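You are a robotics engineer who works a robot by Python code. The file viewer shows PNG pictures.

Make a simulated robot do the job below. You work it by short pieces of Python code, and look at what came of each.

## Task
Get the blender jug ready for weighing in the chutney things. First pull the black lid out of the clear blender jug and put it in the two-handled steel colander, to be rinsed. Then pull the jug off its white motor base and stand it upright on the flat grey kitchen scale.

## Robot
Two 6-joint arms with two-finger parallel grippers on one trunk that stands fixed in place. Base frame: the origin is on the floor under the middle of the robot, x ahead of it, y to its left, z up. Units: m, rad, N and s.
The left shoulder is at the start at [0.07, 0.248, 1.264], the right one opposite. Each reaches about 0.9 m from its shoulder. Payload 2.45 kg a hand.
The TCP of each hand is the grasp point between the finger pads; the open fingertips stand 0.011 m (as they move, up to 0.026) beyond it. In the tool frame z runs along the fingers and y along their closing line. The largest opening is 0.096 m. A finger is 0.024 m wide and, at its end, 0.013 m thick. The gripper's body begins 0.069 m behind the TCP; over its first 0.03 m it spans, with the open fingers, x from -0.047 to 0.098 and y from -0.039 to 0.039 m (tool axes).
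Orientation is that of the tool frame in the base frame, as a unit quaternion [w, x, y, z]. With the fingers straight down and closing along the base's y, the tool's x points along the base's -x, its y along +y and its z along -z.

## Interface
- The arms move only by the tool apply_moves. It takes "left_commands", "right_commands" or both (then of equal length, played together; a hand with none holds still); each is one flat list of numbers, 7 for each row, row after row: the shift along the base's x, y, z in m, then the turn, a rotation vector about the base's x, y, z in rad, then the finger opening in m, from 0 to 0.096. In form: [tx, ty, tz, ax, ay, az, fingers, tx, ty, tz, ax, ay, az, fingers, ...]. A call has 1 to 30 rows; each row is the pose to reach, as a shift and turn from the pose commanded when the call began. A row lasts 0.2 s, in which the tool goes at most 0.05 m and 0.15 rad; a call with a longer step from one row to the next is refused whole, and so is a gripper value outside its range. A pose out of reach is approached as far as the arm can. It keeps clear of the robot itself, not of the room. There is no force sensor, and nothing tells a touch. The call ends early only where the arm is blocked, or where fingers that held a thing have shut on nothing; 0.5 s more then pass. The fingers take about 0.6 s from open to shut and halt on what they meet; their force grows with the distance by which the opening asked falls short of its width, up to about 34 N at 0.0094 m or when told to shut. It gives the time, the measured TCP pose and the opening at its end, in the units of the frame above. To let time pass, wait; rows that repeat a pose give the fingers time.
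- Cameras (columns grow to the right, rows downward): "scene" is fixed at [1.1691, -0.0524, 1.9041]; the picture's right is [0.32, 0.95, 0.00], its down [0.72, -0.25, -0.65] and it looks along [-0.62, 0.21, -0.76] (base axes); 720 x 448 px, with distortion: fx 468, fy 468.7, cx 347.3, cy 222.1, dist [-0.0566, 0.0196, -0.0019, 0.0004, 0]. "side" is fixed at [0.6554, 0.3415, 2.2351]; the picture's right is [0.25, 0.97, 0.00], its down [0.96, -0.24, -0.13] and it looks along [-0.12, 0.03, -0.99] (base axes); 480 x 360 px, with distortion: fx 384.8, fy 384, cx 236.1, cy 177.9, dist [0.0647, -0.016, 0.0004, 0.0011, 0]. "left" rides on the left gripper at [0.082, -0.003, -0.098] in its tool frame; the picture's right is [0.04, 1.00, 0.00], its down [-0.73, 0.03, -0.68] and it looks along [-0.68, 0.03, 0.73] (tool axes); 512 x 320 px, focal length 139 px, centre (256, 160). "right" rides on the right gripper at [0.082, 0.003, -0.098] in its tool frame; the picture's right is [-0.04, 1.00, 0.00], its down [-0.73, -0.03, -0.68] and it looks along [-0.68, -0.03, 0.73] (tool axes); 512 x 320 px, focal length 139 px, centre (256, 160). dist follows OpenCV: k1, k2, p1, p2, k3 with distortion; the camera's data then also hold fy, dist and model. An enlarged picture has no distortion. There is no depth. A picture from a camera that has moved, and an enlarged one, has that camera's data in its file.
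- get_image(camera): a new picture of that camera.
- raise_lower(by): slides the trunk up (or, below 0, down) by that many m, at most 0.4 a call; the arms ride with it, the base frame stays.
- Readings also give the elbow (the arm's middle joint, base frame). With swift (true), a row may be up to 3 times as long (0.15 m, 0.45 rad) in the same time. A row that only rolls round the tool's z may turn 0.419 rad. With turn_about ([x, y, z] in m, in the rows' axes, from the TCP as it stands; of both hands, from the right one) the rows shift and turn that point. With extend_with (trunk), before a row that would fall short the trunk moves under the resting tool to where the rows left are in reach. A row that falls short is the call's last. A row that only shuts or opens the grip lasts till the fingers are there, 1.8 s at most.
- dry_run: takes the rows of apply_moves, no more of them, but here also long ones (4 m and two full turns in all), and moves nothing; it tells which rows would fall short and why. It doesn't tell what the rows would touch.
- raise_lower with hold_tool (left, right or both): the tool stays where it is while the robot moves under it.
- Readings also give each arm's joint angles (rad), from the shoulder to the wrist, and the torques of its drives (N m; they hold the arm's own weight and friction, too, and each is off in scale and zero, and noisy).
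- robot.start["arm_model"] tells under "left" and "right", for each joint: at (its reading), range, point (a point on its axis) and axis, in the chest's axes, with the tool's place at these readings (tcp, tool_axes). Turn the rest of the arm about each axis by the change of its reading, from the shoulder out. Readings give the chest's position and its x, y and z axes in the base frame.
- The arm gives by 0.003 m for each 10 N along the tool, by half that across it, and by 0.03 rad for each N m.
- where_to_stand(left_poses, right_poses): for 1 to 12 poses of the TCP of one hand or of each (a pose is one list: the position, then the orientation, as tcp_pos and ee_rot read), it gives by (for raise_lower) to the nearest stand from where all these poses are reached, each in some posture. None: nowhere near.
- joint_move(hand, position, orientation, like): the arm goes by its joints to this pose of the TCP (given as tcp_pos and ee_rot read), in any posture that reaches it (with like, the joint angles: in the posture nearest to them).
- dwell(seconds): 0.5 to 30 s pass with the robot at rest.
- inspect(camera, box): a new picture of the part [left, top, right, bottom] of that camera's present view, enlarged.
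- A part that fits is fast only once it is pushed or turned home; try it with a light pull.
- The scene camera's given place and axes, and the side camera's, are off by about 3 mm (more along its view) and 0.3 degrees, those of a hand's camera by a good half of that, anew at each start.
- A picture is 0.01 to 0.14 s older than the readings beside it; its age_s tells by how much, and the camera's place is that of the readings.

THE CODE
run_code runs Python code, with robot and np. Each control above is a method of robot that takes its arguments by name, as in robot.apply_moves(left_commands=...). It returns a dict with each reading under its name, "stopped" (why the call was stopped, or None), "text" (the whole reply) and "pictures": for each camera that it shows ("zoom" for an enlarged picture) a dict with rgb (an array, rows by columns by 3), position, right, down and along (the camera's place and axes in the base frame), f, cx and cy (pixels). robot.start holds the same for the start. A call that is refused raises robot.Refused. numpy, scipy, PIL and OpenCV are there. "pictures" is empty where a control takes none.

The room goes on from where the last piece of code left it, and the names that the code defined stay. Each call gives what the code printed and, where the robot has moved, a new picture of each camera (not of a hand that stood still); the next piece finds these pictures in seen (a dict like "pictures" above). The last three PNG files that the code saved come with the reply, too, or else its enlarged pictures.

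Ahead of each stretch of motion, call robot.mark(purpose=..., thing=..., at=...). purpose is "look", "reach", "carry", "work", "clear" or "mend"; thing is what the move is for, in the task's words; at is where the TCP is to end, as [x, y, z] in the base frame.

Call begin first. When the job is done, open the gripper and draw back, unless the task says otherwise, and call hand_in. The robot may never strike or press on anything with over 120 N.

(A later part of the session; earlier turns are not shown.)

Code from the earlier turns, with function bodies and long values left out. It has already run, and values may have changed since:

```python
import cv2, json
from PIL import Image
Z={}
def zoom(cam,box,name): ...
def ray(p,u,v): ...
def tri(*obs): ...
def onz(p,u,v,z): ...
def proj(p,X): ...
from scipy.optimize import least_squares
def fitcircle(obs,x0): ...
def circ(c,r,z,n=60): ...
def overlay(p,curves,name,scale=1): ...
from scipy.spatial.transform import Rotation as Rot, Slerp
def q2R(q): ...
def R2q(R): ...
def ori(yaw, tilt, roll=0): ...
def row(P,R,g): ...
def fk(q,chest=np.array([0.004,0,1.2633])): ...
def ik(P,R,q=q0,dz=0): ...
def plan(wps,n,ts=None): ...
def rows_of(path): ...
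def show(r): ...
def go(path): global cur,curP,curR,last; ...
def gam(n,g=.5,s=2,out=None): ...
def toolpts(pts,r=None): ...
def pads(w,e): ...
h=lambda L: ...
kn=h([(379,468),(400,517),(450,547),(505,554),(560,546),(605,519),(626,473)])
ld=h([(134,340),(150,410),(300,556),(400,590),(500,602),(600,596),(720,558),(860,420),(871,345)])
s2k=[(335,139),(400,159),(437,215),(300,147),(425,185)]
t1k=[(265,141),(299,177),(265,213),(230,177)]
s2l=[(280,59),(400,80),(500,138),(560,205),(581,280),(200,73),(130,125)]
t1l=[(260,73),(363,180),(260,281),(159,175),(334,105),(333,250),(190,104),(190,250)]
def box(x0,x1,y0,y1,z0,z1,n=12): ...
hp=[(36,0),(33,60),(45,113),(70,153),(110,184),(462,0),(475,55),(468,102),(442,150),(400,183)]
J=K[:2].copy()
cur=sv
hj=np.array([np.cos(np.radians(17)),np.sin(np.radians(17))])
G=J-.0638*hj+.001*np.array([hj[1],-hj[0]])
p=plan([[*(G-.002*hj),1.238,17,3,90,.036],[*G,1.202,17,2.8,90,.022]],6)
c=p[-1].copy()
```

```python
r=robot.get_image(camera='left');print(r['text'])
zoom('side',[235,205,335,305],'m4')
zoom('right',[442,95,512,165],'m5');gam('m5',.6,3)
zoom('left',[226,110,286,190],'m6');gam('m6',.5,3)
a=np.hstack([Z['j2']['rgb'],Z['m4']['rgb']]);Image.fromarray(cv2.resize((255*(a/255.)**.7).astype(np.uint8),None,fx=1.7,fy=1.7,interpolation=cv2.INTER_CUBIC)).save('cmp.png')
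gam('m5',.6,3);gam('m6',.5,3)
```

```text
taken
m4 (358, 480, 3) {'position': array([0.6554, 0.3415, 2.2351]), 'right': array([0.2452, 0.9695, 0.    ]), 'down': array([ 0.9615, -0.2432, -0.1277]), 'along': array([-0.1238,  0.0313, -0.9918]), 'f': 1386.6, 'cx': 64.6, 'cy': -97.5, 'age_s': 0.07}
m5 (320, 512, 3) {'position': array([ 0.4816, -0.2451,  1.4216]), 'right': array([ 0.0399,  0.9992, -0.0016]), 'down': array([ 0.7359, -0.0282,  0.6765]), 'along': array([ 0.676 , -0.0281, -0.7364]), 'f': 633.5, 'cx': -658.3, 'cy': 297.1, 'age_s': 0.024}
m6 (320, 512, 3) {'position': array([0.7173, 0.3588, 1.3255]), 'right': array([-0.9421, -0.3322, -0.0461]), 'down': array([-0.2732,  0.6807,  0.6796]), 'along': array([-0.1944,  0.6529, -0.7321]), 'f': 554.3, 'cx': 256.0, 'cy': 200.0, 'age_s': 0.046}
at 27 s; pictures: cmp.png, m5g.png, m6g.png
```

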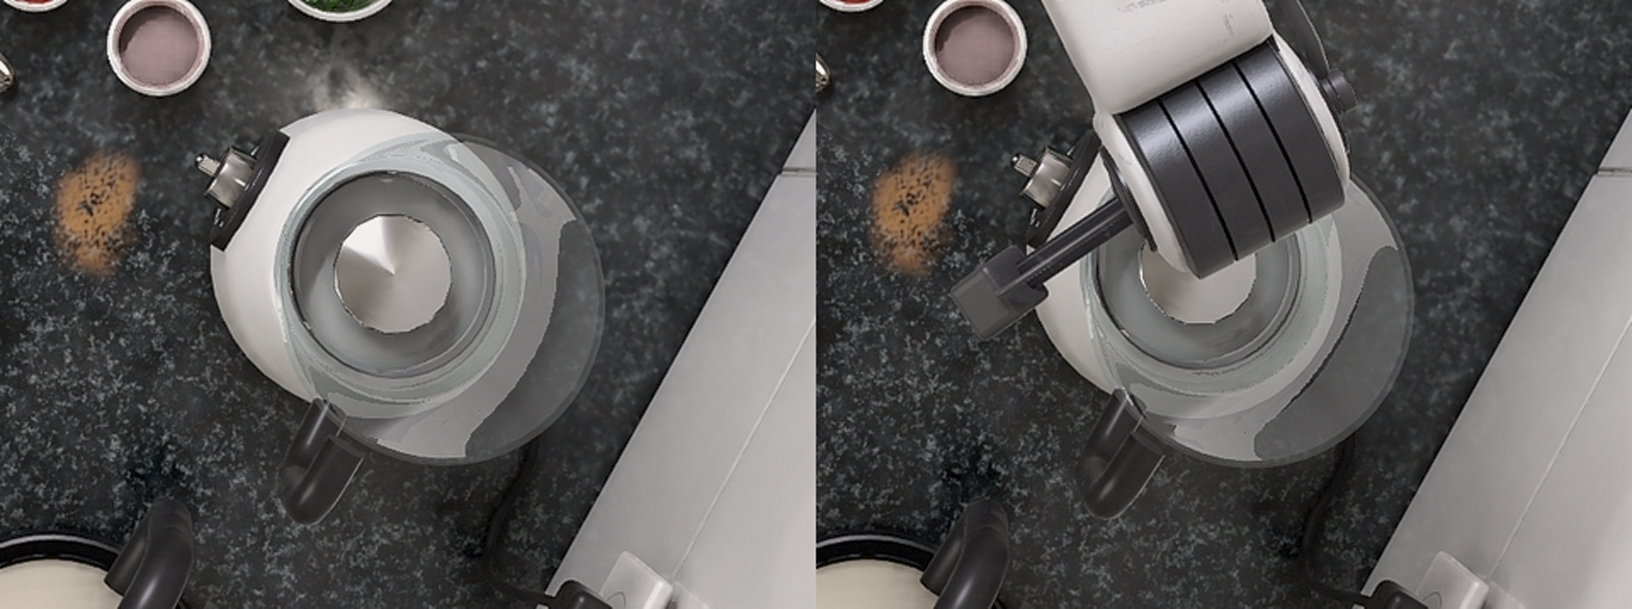

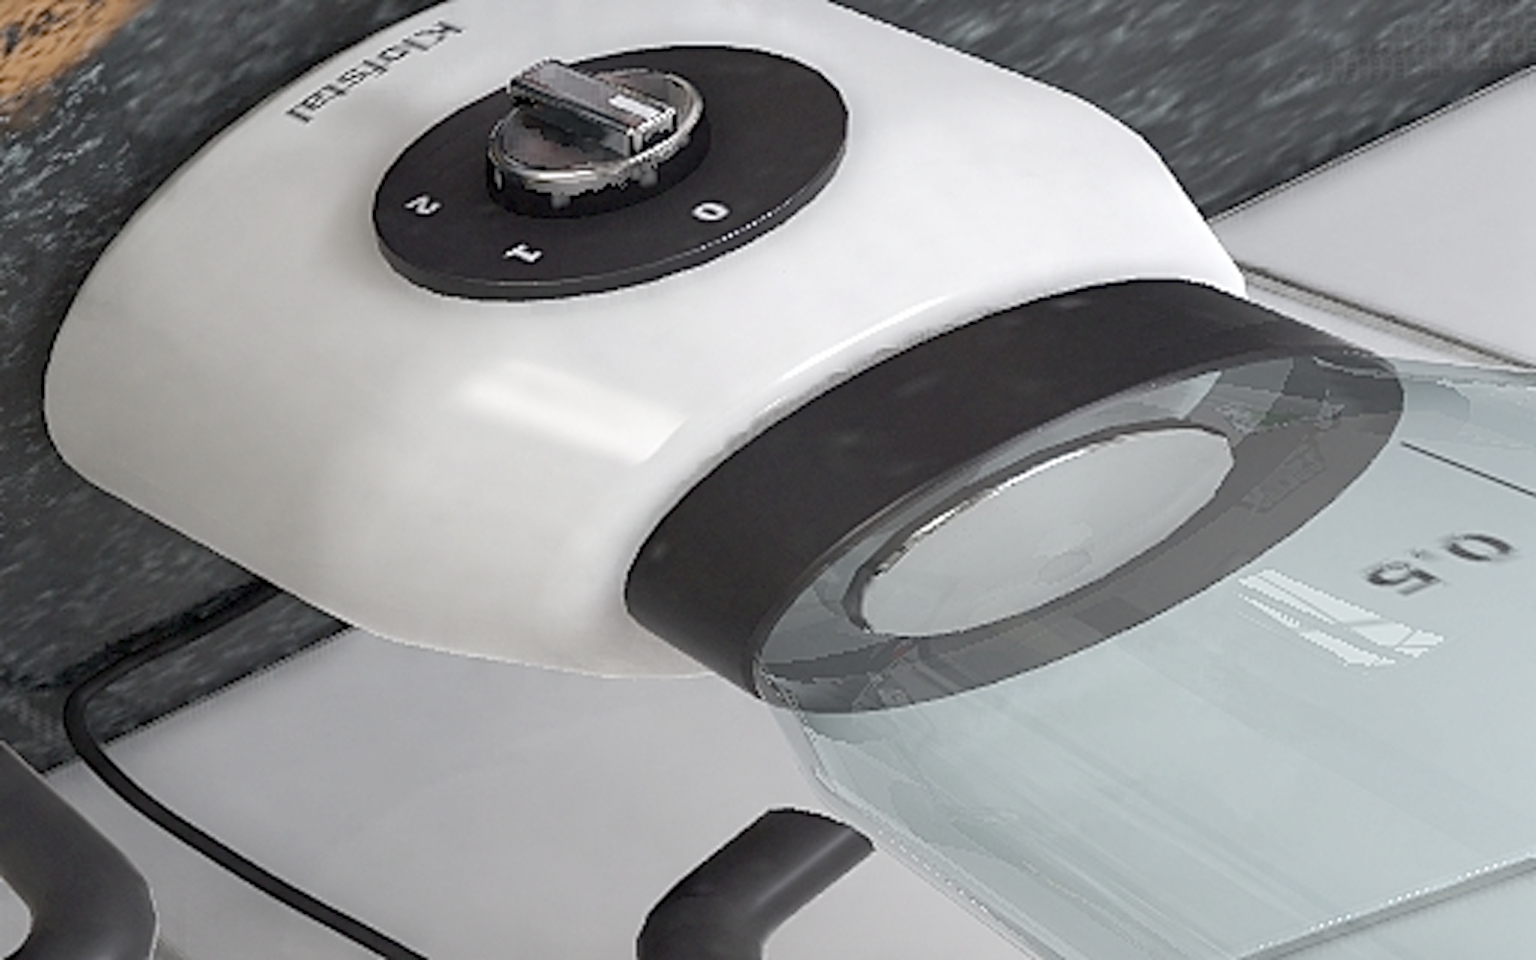

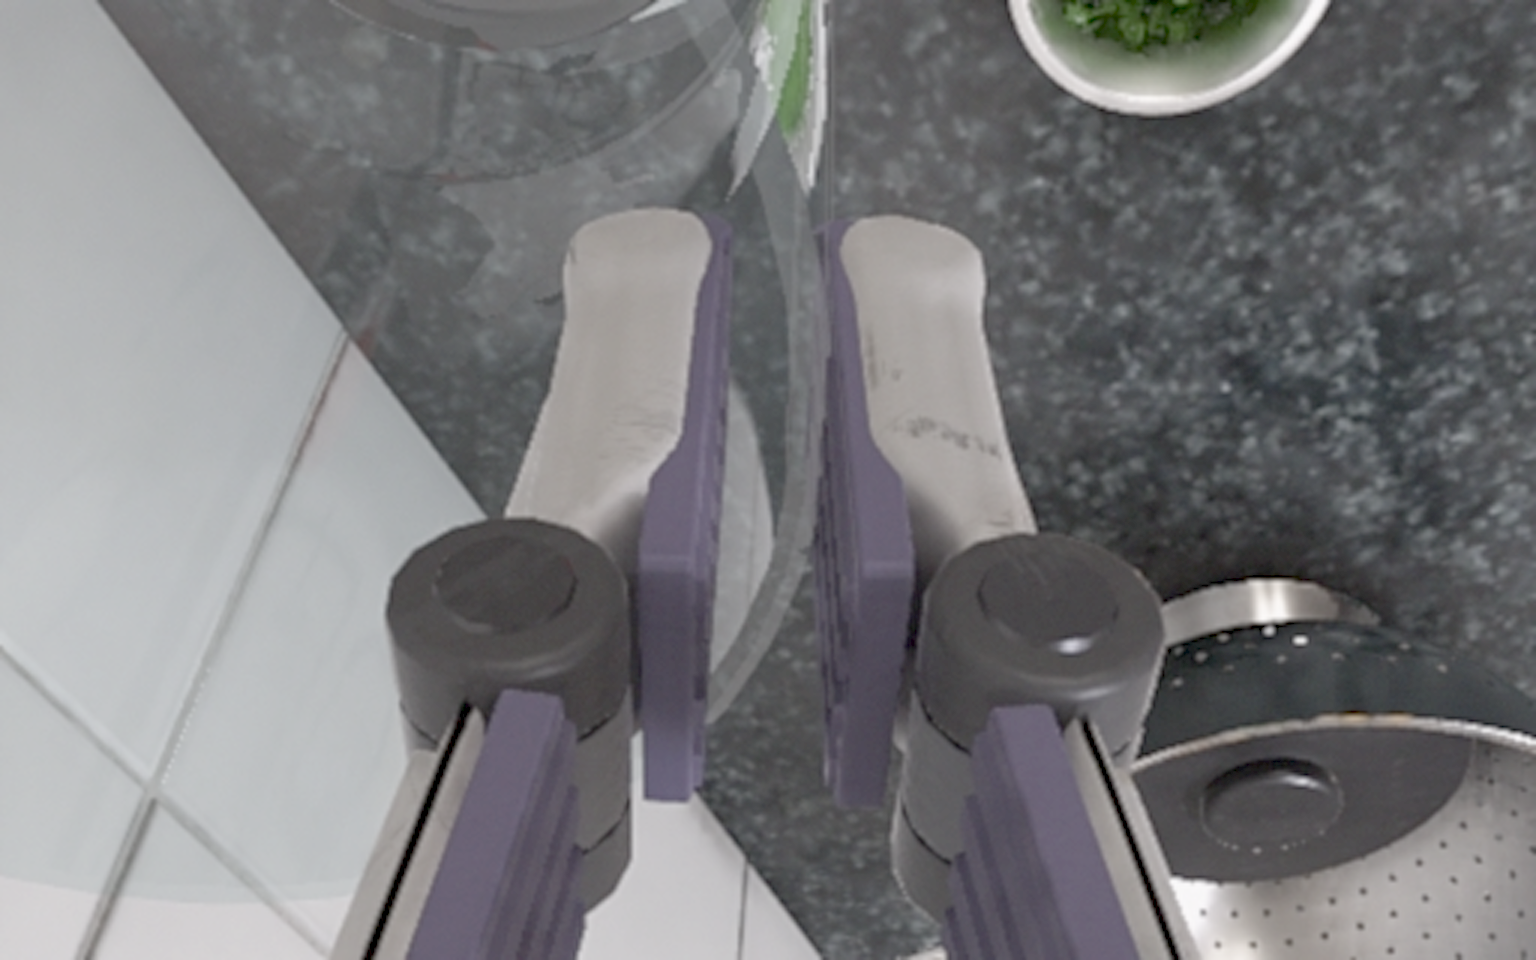

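```python
print(cur);print(last['text'])
r=robot.dwell(seconds=0.5);print(r['text'])
def fit3(obs,x0,rad=None):
    def res(x):
        n=np.array([x[3],x[4],1.]);n/=np.linalg.norm(n);out=[]
        for nm,pts in obs.items():
            for u,v in pts:
                o,d=ray(nm,u,v);P=o+d*((x[:3]-o)@n)/(d@n);out.append(np.linalg.norm(P-x[:3])-(rad or x[5]))
        return out
    s=least_squares(res,x0);return s.x,np.abs(s.fun).max()
th=lambda L:[(u/3,v/3) for u,v in L]
print('before',fit3({'j4':th([(274,400),(300,530),(400,700),(550,835),(740,912),(1050,877),(1120,795),(1150,690),(560,115),(400,165),(310,262)]),'j1':h([(473,225),(500,150),(660,93),(830,132),(930,222),(974,325),(930,428),(810,469),(660,445),(540,368)])},[.756,.46,1.216,0,0,.07]))
print('now',fit3({'m1':th([(282,340),(305,470),(400,625),(550,758),(700,835),(900,877),(1130,775),(1163,680),(540,100),(400,130),(312,220)]),'m3':h([(469,225),(490,165),(700,91),(810,126),(910,202),(964,330),(915,435),(790,472),(650,445),(530,365)])},[.756,.46,1.216,0,0,.07]))
print('blade before',tri(('j4',955/3,368/3),('j1',556/2,598/2),('j2',462/2,320/2)))
print('blade now',tri(('m1',995/3,330/3),('m3',537/2,585/2)),tri(('j4',955/3,368/3),('j1',556/2,598/2)))
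```

```text
[ 0.696   0.4399  1.226  17.      2.8    90.      0.    ]
time: 26.4
left_tcp_pos: [0.6954, 0.4381, 1.2267]
left_ee_rot: [-0.02, 0.804, -0.593, 0.014]
left_gripper_width: 0.0094
left_joint angles: [2.211, 0.305, 0.0, 0.77, -0.188, -1.37, 1.649]
left_joint torques: [25.17, -5.23, 0.38, -8.2, 0.0, 0.23, -0.03]
left_elbow: [0.3759, 0.3609, 1.456]
right_tcp_pos: [0.5651, -0.2467, 1.3228]
right_ee_rot: [-0.002, 0.0, 1.0, 0.0]
right_gripper_width: 0.0958
right_joint angles: [2.721, 0.0, 0.0, 1.45, 0.0, -1.269, 0.0]
right_joint torques: [16.45, -0.21, -0.35, -7.35, 0.04, 0.15, -0.03]
right_elbow: [0.2508, -0.2472, 1.5933]
left joints allow a turn about the tool's z of: [4.538, -1.222]
trunk travel left (down, up): [-0.748, 0.092]
chest position: [0.0057, 0.0011, 1.2621]
chest axes: [[1.0, 0.0, -0.0044], [0.0, 1.0, -0.0008], [0.0044, 0.0008, 1.0]]
time: 27.1
left_tcp_pos: [0.695, 0.4378, 1.227]
left_ee_rot: [-0.017, 0.804, -0.595, 0.012]
left_gripper_width: 0.0031
left_joint angles: [2.206, 0.305, 0.0, 0.759, -0.185, -1.381, 1.648]
left_joint torques: [25.21, -5.15, 0.37, -8.73, -0.1, 0.7, 0.02]
left_elbow: [0.3767, 0.362, 1.4481]
right_tcp_pos: [0.5647, -0.2468, 1.323]
right_ee_rot: [-0.002, 0.0, 1.0, 0.0]
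right_gripper_width: 0.0958
right_joint angles: [2.721, 0.0, 0.0, 1.45, 0.0, -1.269, 0.0]
right_joint torques: [16.17, -0.46, -0.11, -7.32, 0.0, 0.05, -0.03]
right_elbow: [0.2508, -0.2472, 1.5933]
trunk travel left (down, up): [-0.748, 0.092]
chest position: [0.0054, 0.001, 1.2621]
chest axes: [[1.0, 0.0, -0.0041], [0.0, 1.0, -0.0007], [0.0041, 0.0007, 1.0]]
before (array([ 0.7574,  0.4586,  1.2153, -0.01  , -0.0025,  0.07  ]), np.float64(0.0024517465711534486))
now (array([0.7578, 0.4551, 1.2173, 0.04  , 0.0127, 0.0695]), np.float64(0.0014201205369248071))
blade before (array([0.7554, 0.4608, 1.0379]), array([0.0022, 0.0024, 0.0017]))
blade now (array([0.7494, 0.4543, 1.0407]), array([0.0007, 0.0007])) (array([0.7564, 0.4585, 1.0412]), array([0.0018, 0.0018]))
at 27 s; pictures: scene, side
```

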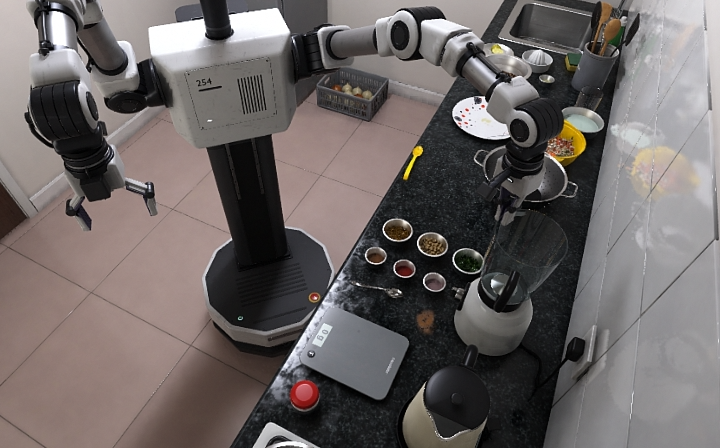

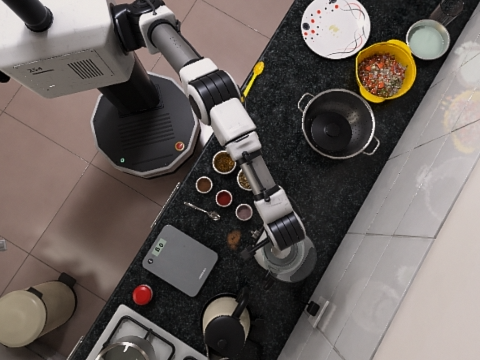

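```python
last=r
zoom('left',[90,30,290,200],'n1');zoom('scene',[460,195,600,330],'n3');zoom('right',[442,95,512,165],'n5')
gam('n1',.7,3);gam('n3',.7,2);gam('n5',.8,3)
```

```text
n1 (320, 512, 3) {'position': array([0.7192, 0.3614, 1.3261]), 'right': array([-0.9428, -0.3309, -0.0417]), 'down': array([-0.2697,  0.683 ,  0.6788]), 'along': array([-0.1961,  0.6511, -0.7331]), 'f': 260.8, 'cx': 380.2, 'cy': 244.7, 'age_s': 0.022}
n3 (450, 720, 3) {'position': array([ 1.1691, -0.0524,  1.9041]), 'right': array([0.3232, 0.9463, 0.    ]), 'down': array([ 0.7189, -0.2455, -0.6502]), 'along': array([-0.6154,  0.2102, -0.7597]), 'f': 1534.3, 'cx': -247.3, 'cy': 89.0, 'age_s': 0.086}
n5 (320, 512, 3) {'position': array([ 0.4818, -0.2451,  1.4215]), 'right': array([ 0.0399,  0.9992, -0.0016]), 'down': array([ 0.7361, -0.0282,  0.6764]), 'along': array([ 0.6758, -0.0281, -0.7365]), 'f': 633.5, 'cx': -658.3, 'cy': 297.1, 'age_s': 0.034}
at 27 s; pictures: n1g.png, n3g.png, n5g.png
```

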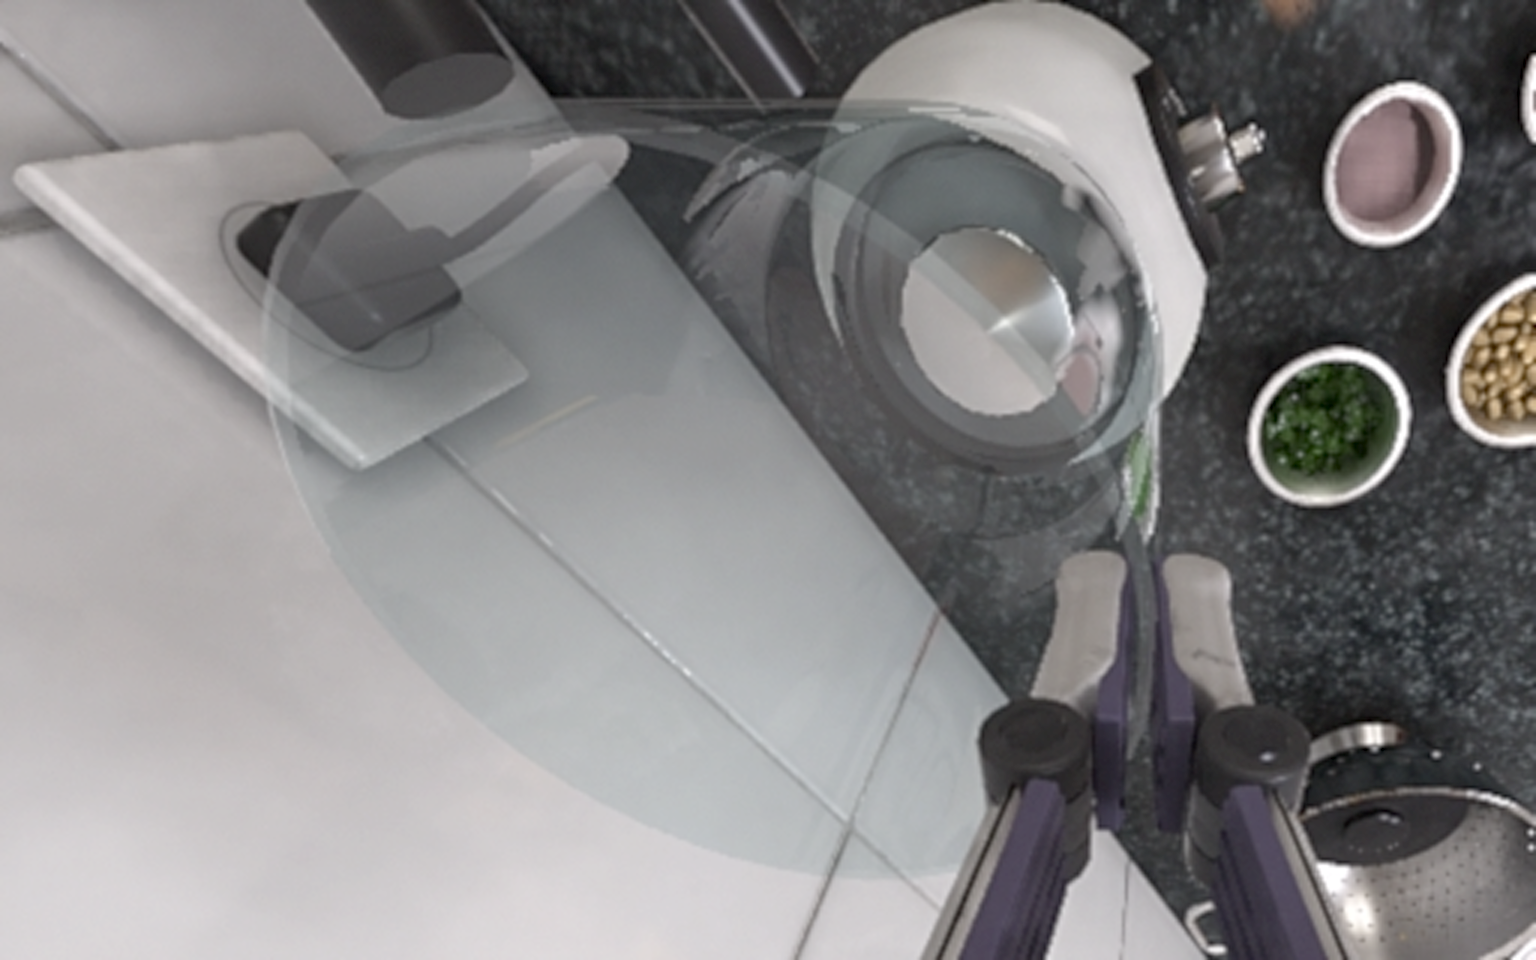

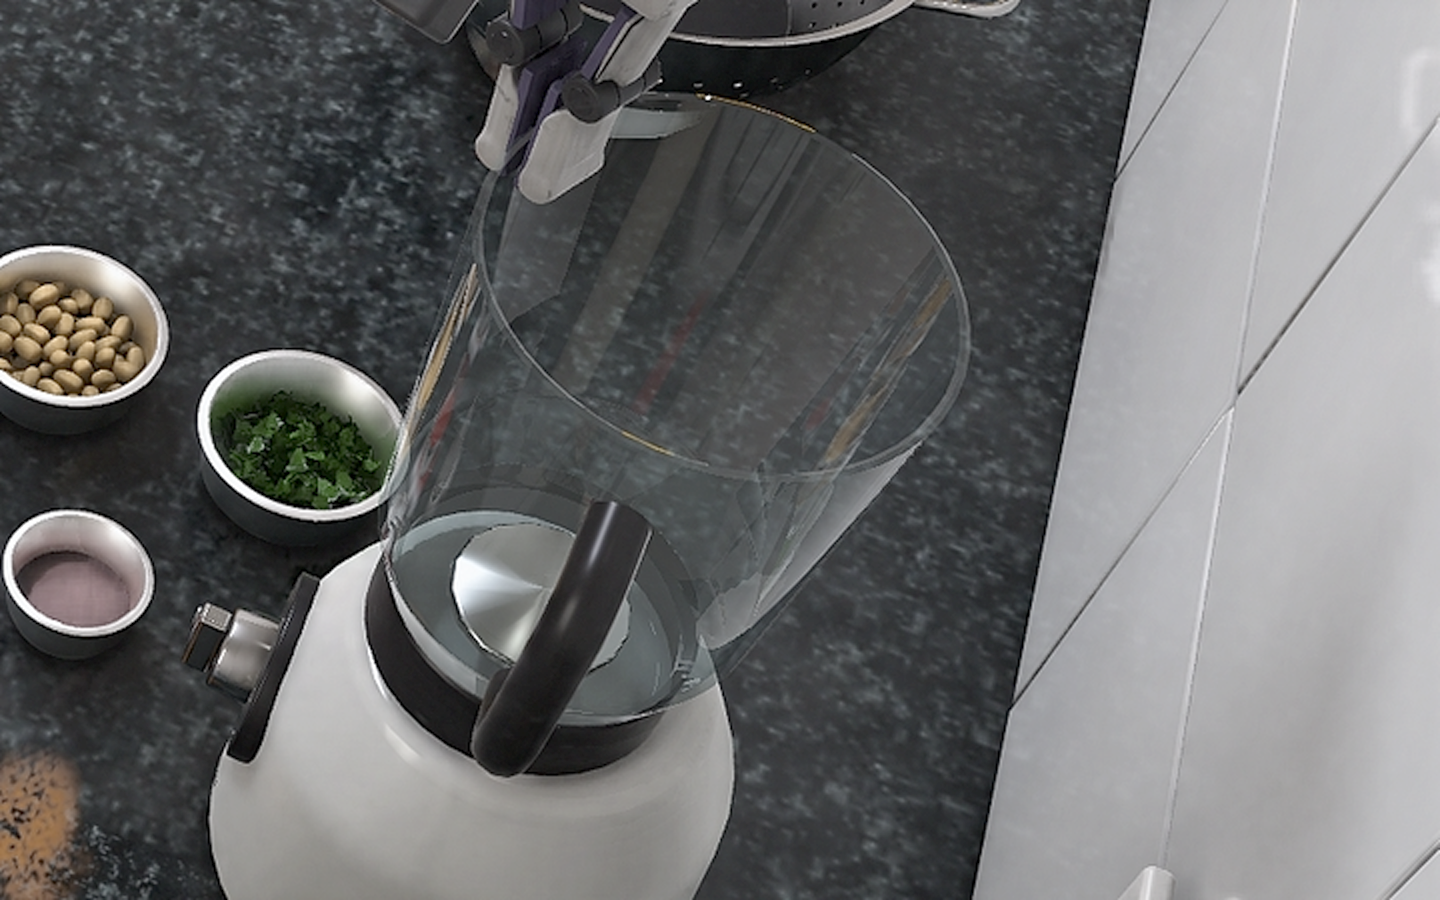

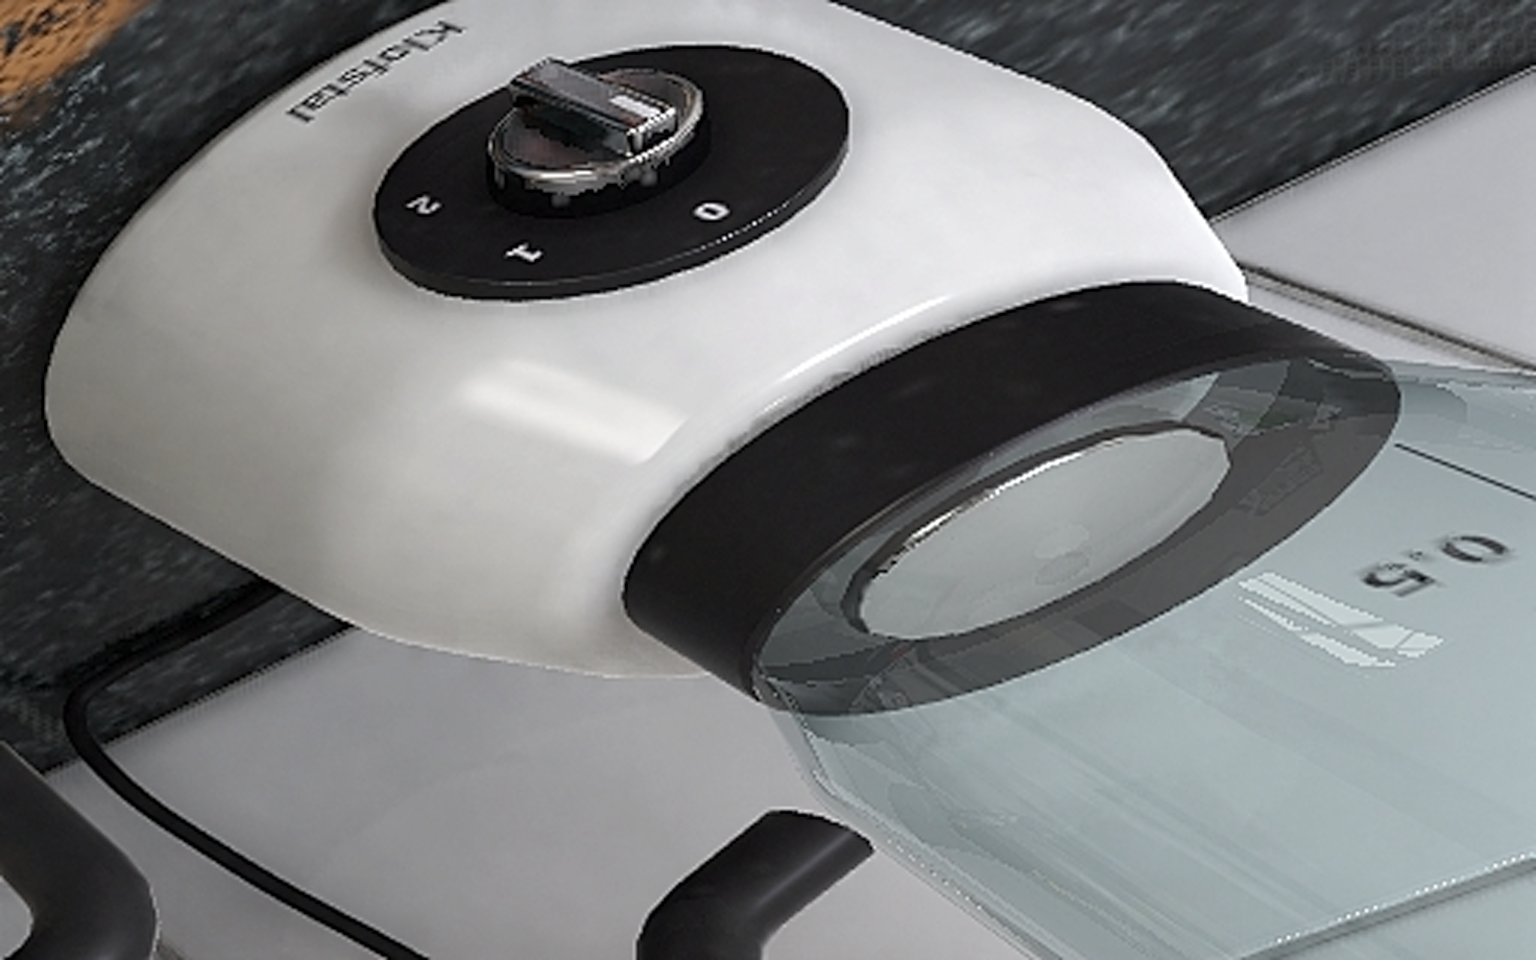

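```python
G2=G+np.array([-.0075,-.0045])
robot.mark(purpose='mend',thing='clear blender jug',at=[float(G2[0]),float(G2[1]),1.199])
sv=cur.copy();b=np.array([*(G-.001*hj),1.226,17,2.8,90,.016]);cur=b
p=plan([[*G2,1.199,17,3.3,90,.016]],5);cur=sv
c=p[-1].copy();c[6]=0
b0=sv.copy();b0[6]=.016
go(np.vstack([b0,p,c]));gr=last
zoom('left',[60,20,290,210],'p1');zoom('scene',[460,195,600,330],'p3');zoom('right',[442,95,512,165],'p5')
```

```text
stopped None t 29.4
tcp [0.6882, 0.4347, 1.2001] grip 0.0026 q [2.244, 0.312, 0.0, 0.922, -0.209, -1.241, 1.677] tau [24.35, -5.03, 0.26, -7.4, 0.13, -0.28, -0.05] chest [0.0059, 0.0012, 1.2621]
err [-0.0003 -0.0007  0.0011] [ 0.0028  0.0008 -0.0012]
p1 (320, 512, 3) {'position': array([0.7101, 0.3545, 1.2974]), 'right': array([-0.9418, -0.3312, -0.0583]), 'down': array([-0.2808,  0.6791,  0.6782]), 'along': array([-0.185 ,  0.6552, -0.7325]), 'f': 233.4, 'cx': 392.4, 'cy': 235.8, 'age_s': 0.053}
p3 (450, 720, 3) {'position': array([ 1.1691, -0.0524,  1.9041]), 'right': array([0.3232, 0.9463, 0.    ]), 'down': array([ 0.7189, -0.2455, -0.6502]), 'along': array([-0.6154,  0.2102, -0.7597]), 'f': 1534.3, 'cx': -247.3, 'cy': 89.0, 'age_s': 0.049}
p5 (320, 512, 3) {'position': array([ 0.482 , -0.2447,  1.4221]), 'right': array([ 0.0398,  0.9992, -0.0018]), 'down': array([ 0.7362, -0.028 ,  0.6762]), 'along': array([ 0.6757, -0.0282, -0.7367]), 'f': 633.5, 'cx': -658.3, 'cy': 297.1, 'age_s': 0.031}
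at 29 s; pictures: scene, left, side, p1.png, p3.png, p5.png
```

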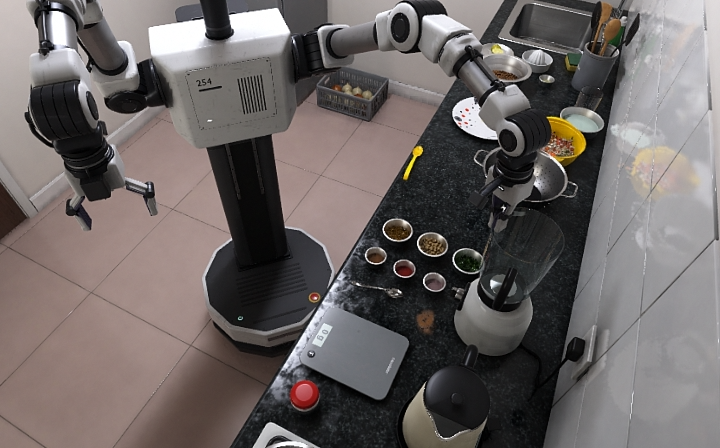

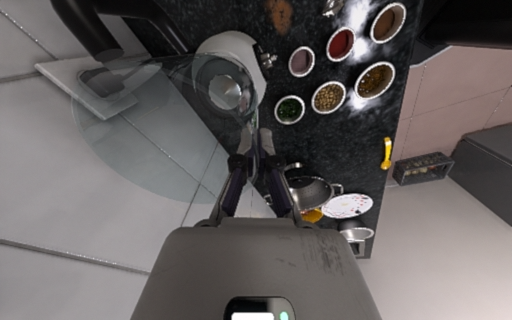

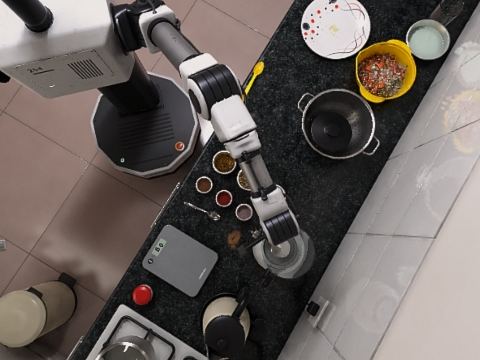

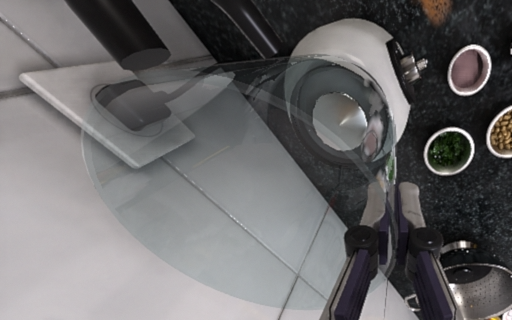

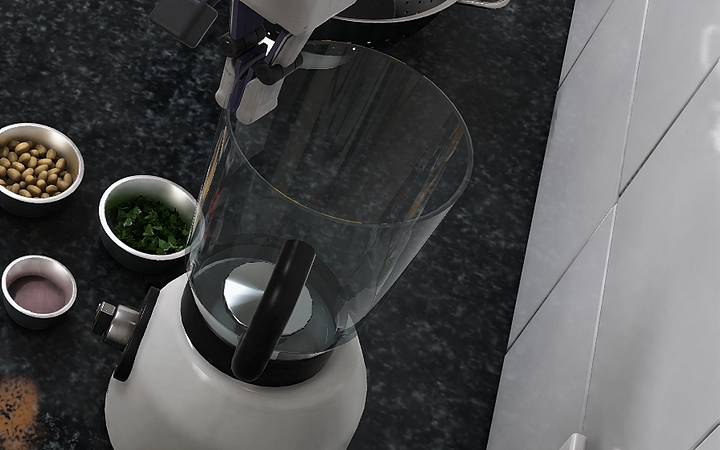

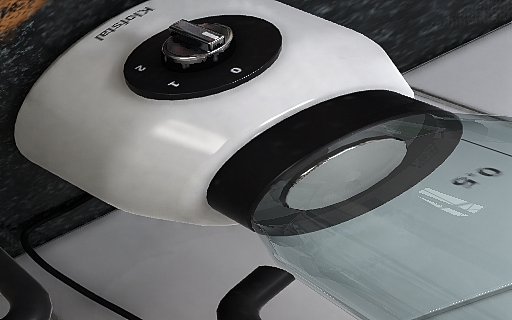

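```python
robot.mark(purpose='work',thing='clear blender jug',at=[float(G2[0]),float(G2[1]),1.219])
go(plan([[*G2,1.219,17,4.5,90,0]],7))
zoom('left',[60,20,290,210],'q1');zoom('scene',[460,195,600,330],'q3');zoom('right',[442,95,512,165],'q5')
```

```text
stopped None t 31.9
tcp [0.6872, 0.4355, 1.2204] grip 0.0026 q [2.274, 0.311, 0.0, 0.911, -0.213, -1.267, 1.677] tau [29.89, -6.65, 0.46, -10.47, 0.03, 0.82, 0.03] chest [0.0057, 0.0021, 1.264]
err [-0.0013  0.0001  0.0014] [-0.0045  0.0092 -0.0014]
q1 (320, 512, 3) {'position': array([0.7085, 0.3547, 1.3187]), 'right': array([-0.9412, -0.3307, -0.0703]), 'down': array([-0.2887,  0.6778,  0.6762]), 'along': array([-0.1759,  0.6567, -0.7334]), 'f': 233.4, 'cx': 392.4, 'cy': 235.8, 'age_s': 0.04}
q3 (450, 720, 3) {'position': array([ 1.1691, -0.0524,  1.9041]), 'right': array([0.3232, 0.9463, 0.    ]), 'down': array([ 0.7189, -0.2455, -0.6502]), 'along': array([-0.6154,  0.2102, -0.7597]), 'f': 1534.3, 'cx': -247.3, 'cy': 89.0, 'age_s': 0.069}
q5 (320, 512, 3) {'position': array([ 0.4828, -0.2444,  1.4221]), 'right': array([ 0.0395,  0.9992, -0.0007]), 'down': array([ 0.7351, -0.0286,  0.6774]), 'along': array([ 0.6768, -0.0272, -0.7357]), 'f': 633.5, 'cx': -658.3, 'cy': 297.1, 'age_s': 0.051}
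at 32 s; pictures: scene, left, side, q1.png, q3.png, q5.png
```

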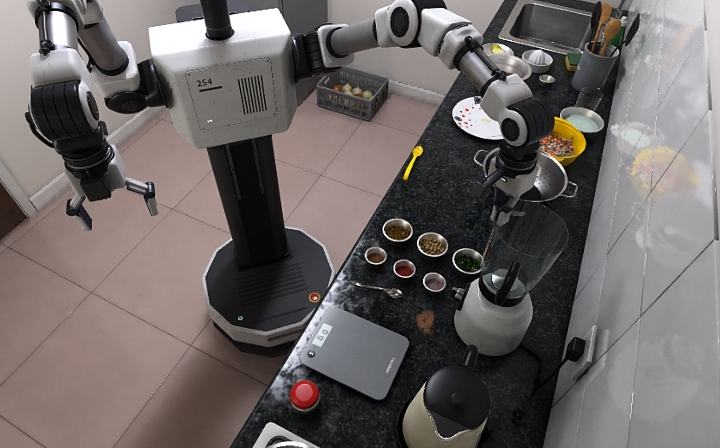

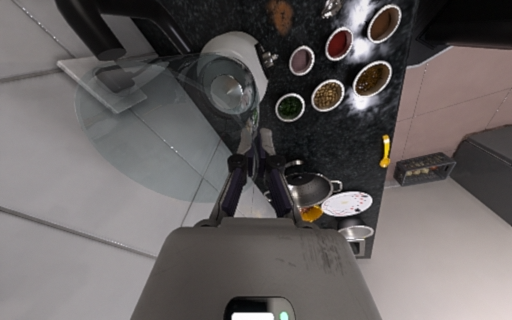

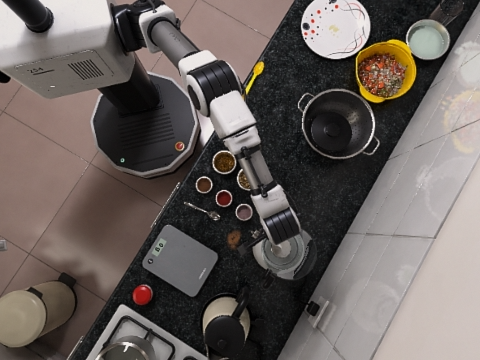

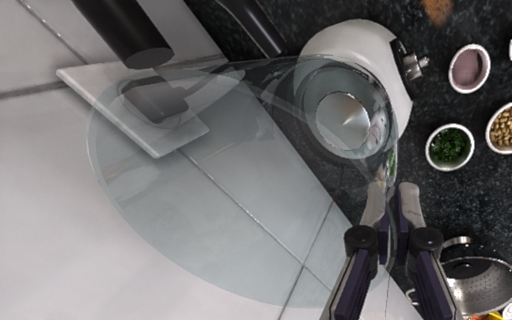

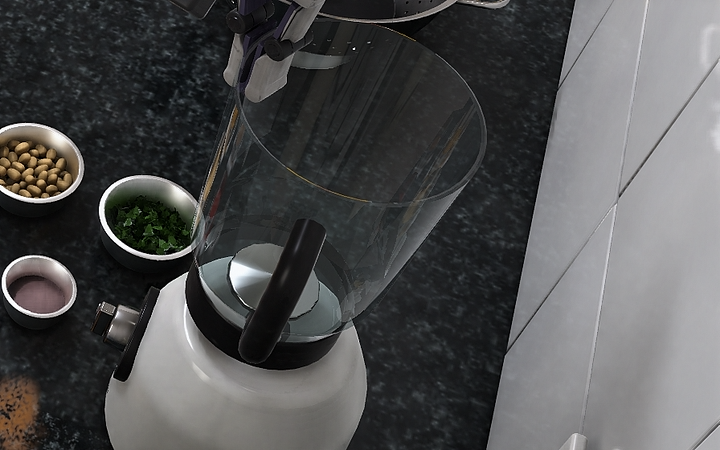

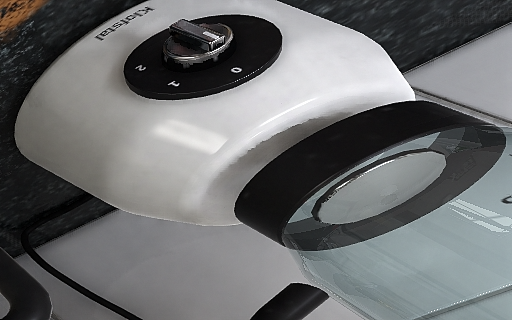

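```python
zoom('right',[312,62,392,142],'rs');gam('rs',.9,3)
gam('q1',.7,3);gam('q3',.7,2)
```

```text
rs (320, 512, 3) {'position': array([ 0.4828, -0.2444,  1.4221]), 'right': array([ 0.0395,  0.9992, -0.0007]), 'down': array([ 0.7351, -0.0286,  0.6774]), 'along': array([ 0.6768, -0.0272, -0.7357]), 'f': 554.3, 'cx': -128.0, 'cy': 392.0, 'age_s': 0.051}
at 32 s; pictures: rsg.png, q1g.png, q3g.png
```

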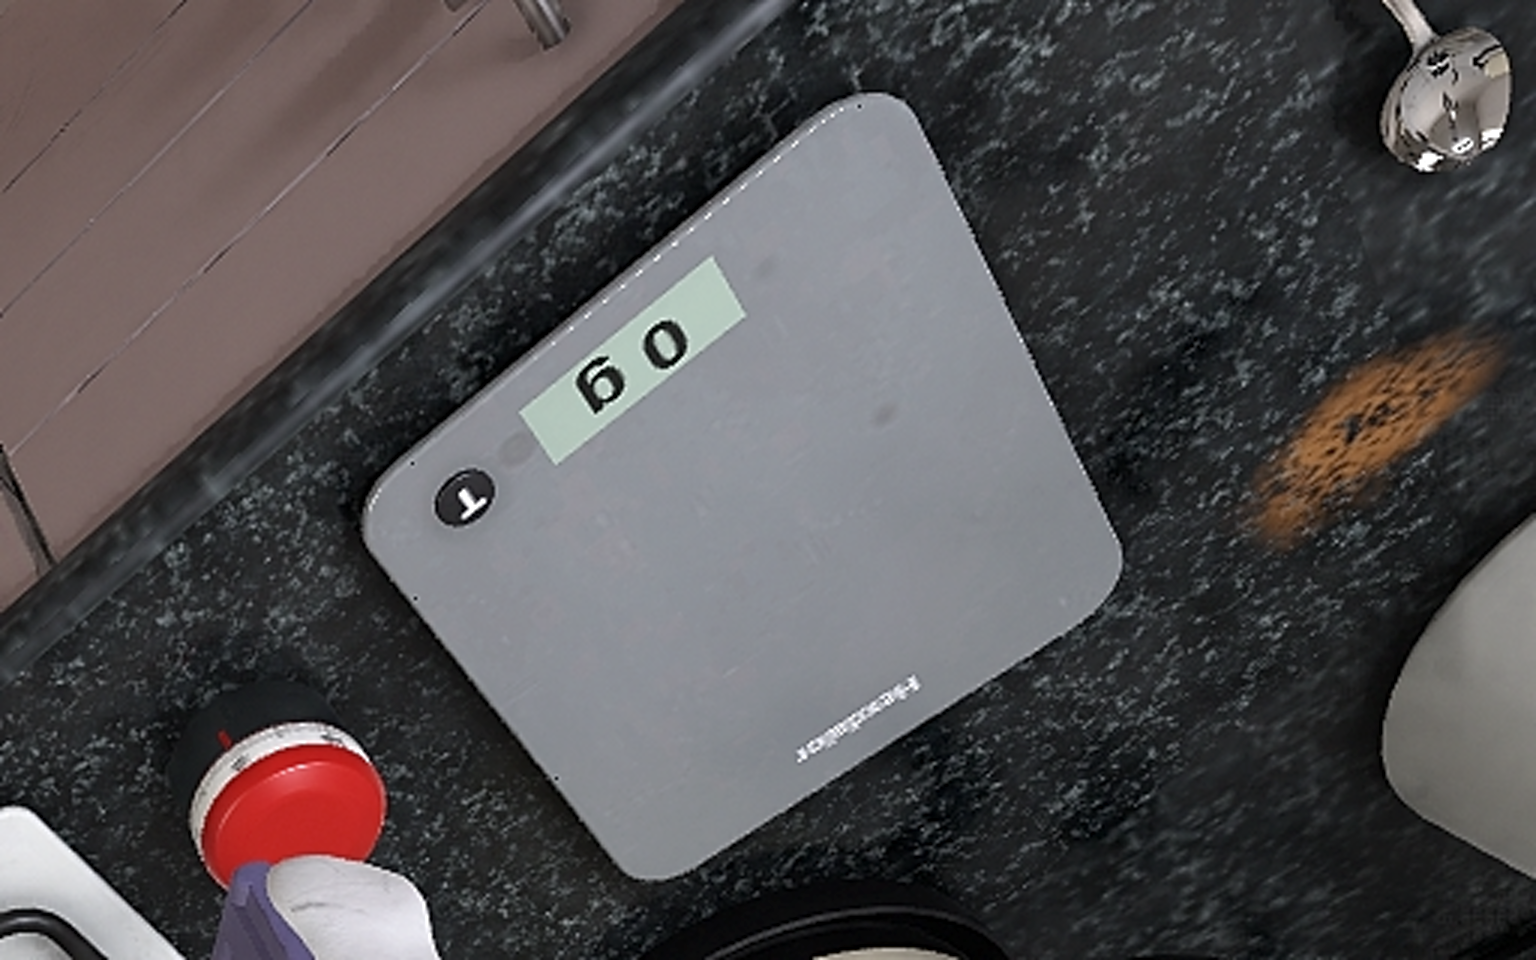

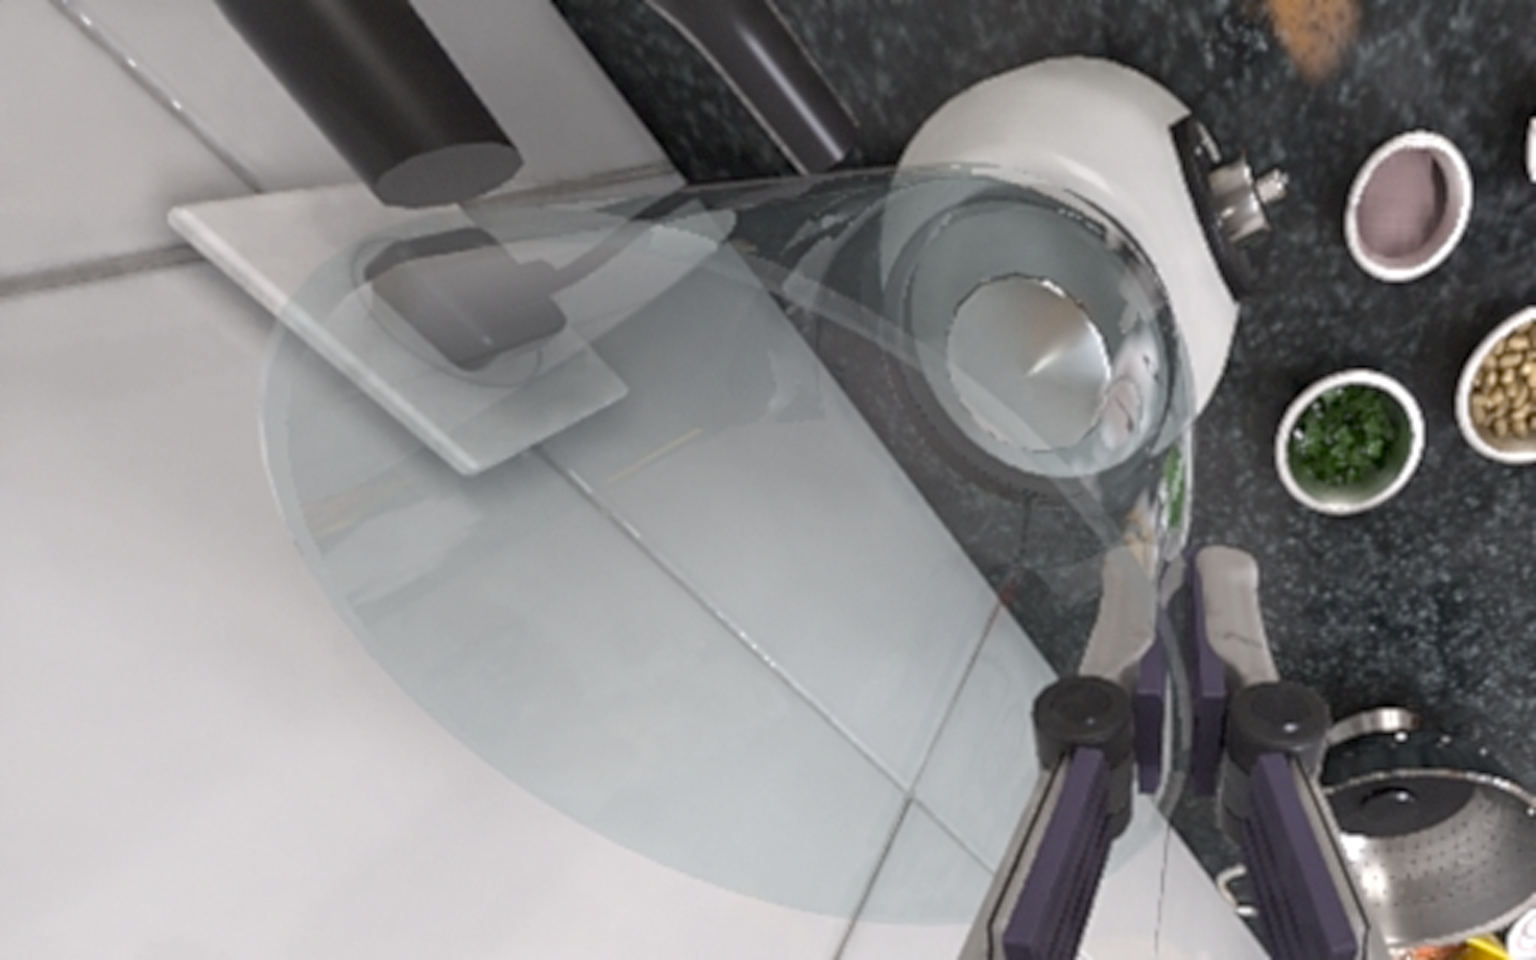

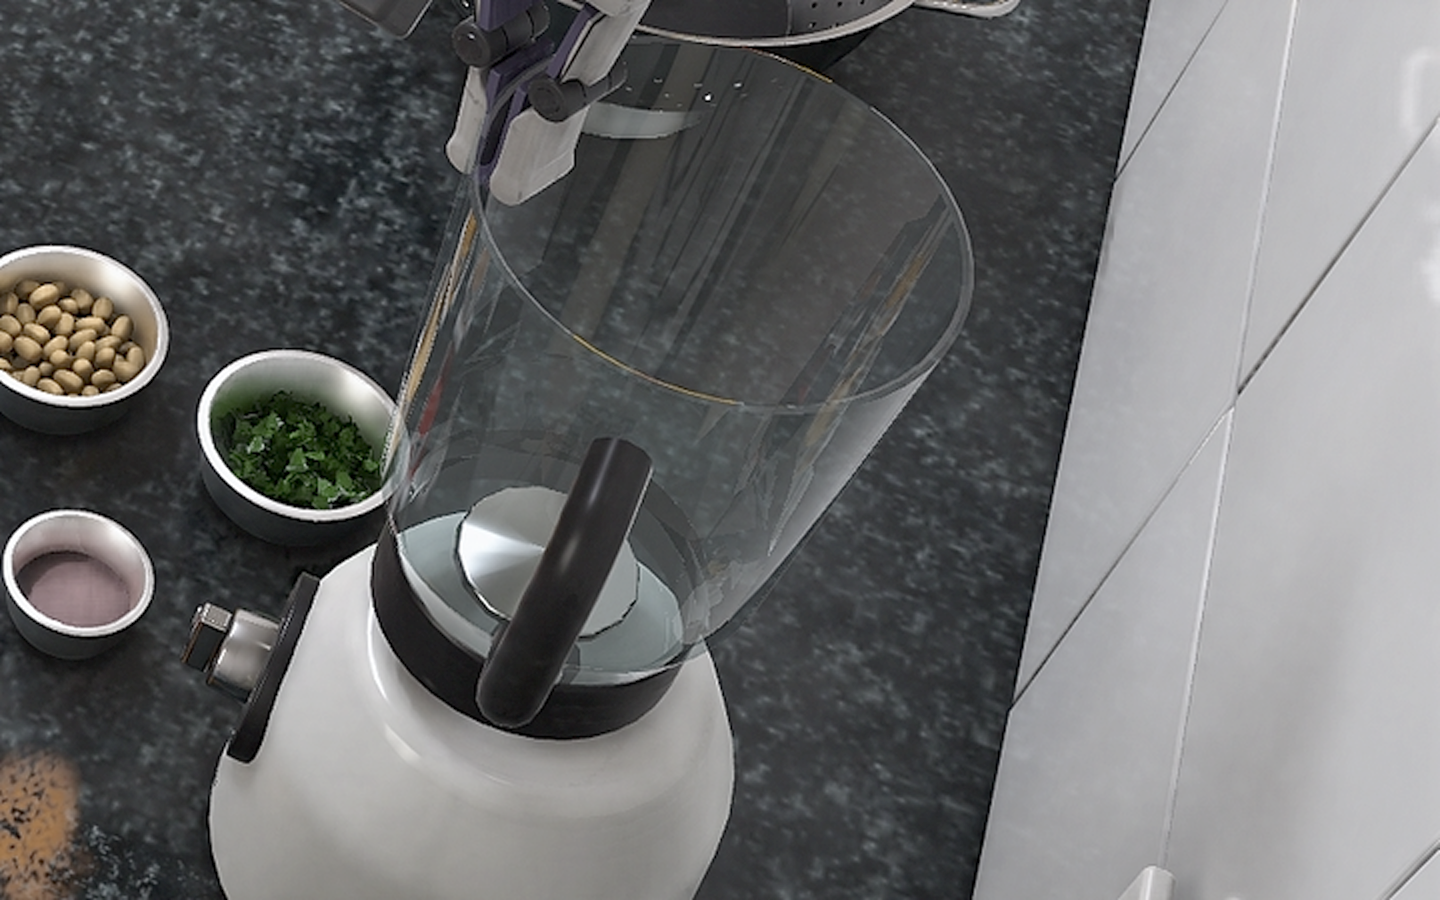

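```python
camof=lambda n:{'s':0,'t':1}.get(n[0],None)
CI={'s2':0,'s4':0,'s5':0,'j1':0,'q3':0,'t1':1,'t2':1,'t3':1,'j2':1,'l2':2,'k2':2,'j4':2,'d3':2,'q1':2,'rs':3,'q5':3}
PT={'T':([.696,.024,.88],[('s5',163,218),('t3',101,184),('l2',139,159),('rs',465/3,498/3)]),
 'spot':([.675,.149,.88],[('s5',353,126),('t3',237,125),('l2',251,144),('rs',884/3,414/3)]),
 'd1':([.643,.094,.88],[('s5',249,108),('t3',166,104),('l2',194,110),('rs',747/3,316/3)]),
 'd2':([.686,.05,.88],[('s5',202,191),('t3',129,166),('l2',160,151),('rs',556/3,465/3)]),
 'blade0':([.756,.46,1.04],[('j4',955/3,368/3),('j1',556/2,598/2),('j2',462/2,320/2)]),
 'blade':([.75,.455,1.06],[('q1',1030/3,372/3),('q3',547/2,551/2)])}
CR={'knob':([.756,.46,1.24,.025],{'k2':kn,'s2':s2k,'t1':t1k}),'lid':([.756,.46,1.226,.073],{'k2':ld,'s2':s2l,'t1':t1l}),
 'col':([.405,.752,.984,.113],{'d3':hp,'t2':[(92,180),(376,190),(235,46),(235,323)]}),
 'rim':([.75,.455,1.235,.07,0,0],{'q1':th([(259,420),(290,550),(370,665),(500,780),(700,878),(900,920),(1120,875),(1180,800),(360,245),(285,310)]),'q3':h([(470,180),(700,44),(830,82),(920,158),(974,265),(935,362),(800,413),(660,390),(540,315)])}),
 'bottom':([.75,.455,1.03,.052,0,0],{'q3':h([(370,575),(385,635),(430,690),(480,722),(560,740),(620,729),(660,701)]),'q5':[(235,208),(250,180),(300,143),(360,113),(420,100)]})}
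def cam(n,x):
    p=dict(Z[n]);c=x[6*CI[n]:6*CI[n]+6];B=np.array([p['right'],p['down'],p['along']]).T
    p['position']=p['position']+B@c[:3];B=B@Rot.from_rotvec(c[3:]).as_matrix();p['right'],p['down'],p['along']=B.T;return p
x0=np.r_[np.zeros(24),np.concatenate([v[0] for v in PT.values()]),np.concatenate([v[0] for v in CR.values()])]
sg=np.r_[[.003,.003,.005,.005,.005,.005]*2,[.002,.002,.003,.003,.003,.003]*2]
def res(x):
    cs={n:cam(n,x) for n in CI};out=list(x[:24]/sg);i=24
    for k,(a,ob) in PT.items():
        X=x[i:i+3];i+=3
        for n,u,v in ob:o,d=ray(cs[n],u,v);out+=list(np.cross(X-o,d)/.001)
    for k,(a,ob) in CR.items():
        c=x[i:i+len(a)];i+=len(a);nn=np.r_[c[4:6],1] if len(a)>4 else np.array([0,0,1.])
        if k=='rim': nr=nn
        if k=='bottom': out+=list((nn-nr)[:2]/.003);out+=list((c[:2]-(cr[:2]-nr[:2]*.21))/.001)
        cr=c
        for n,pts in ob.items():
            for u,v in pts:o,d=ray(cs[n],u,v);P=o+d*((c[:3]-o)@nn)/(d@nn);out.append((np.linalg.norm(P-c[:3])-c[3])/.0015)
    return out
s=least_squares(res,x0);x=s.x;print(x[:24].reshape(4,6),np.abs(s.fun).max());i=24
for k,(a,ob) in list(PT.items())+list(CR.items()): print(k,x[i:i+len(a)]);i+=len(a)
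for n,pts in {'t3':[(168,33),(378,158),(275,331),(64,205)],'s5':[(243,17),(566,157),(453,418),(105,250)]}.items():
    P=np.array([onz(cam(n,x),*q,x[29]) for q in pts]);print(P.mean(0))
XB=x.copy()
```

```text
[[-0.0002  0.      0.0023 -0.0023  0.0025 -0.0064]
 [-0.0017  0.0009 -0.0002 -0.0023 -0.0002 -0.0022]
 [-0.0002 -0.001   0.0013  0.0008 -0.002   0.0004]
 [ 0.0007  0.001  -0.0012 -0.0005  0.0009  0.0028]] 1.2877684082740906
T [0.698  0.0248 0.8777]
spot [0.6775 0.1489 0.877 ]
d1 [0.646  0.0935 0.877 ]
d2 [0.6888 0.0507 0.8776]
blade0 [0.7573 0.4594 1.0418]
blade [0.749  0.4543 1.0601]
knob [0.7577 0.4593 1.2384 0.0248]
lid [0.7578 0.4594 1.2242 0.0731]
col [0.407  0.7516 0.9829 0.1121]
rim [ 0.7516  0.4558  1.2347  0.0694 -0.0006  0.0075]
bottom [ 0.751   0.4546  1.0306  0.0514 -0.0007  0.0076]
[0.7207 0.1251 0.877 ]
[0.7209 0.1249 0.877 ]
at 32 s; pictures: none, as the robot has not moved
```

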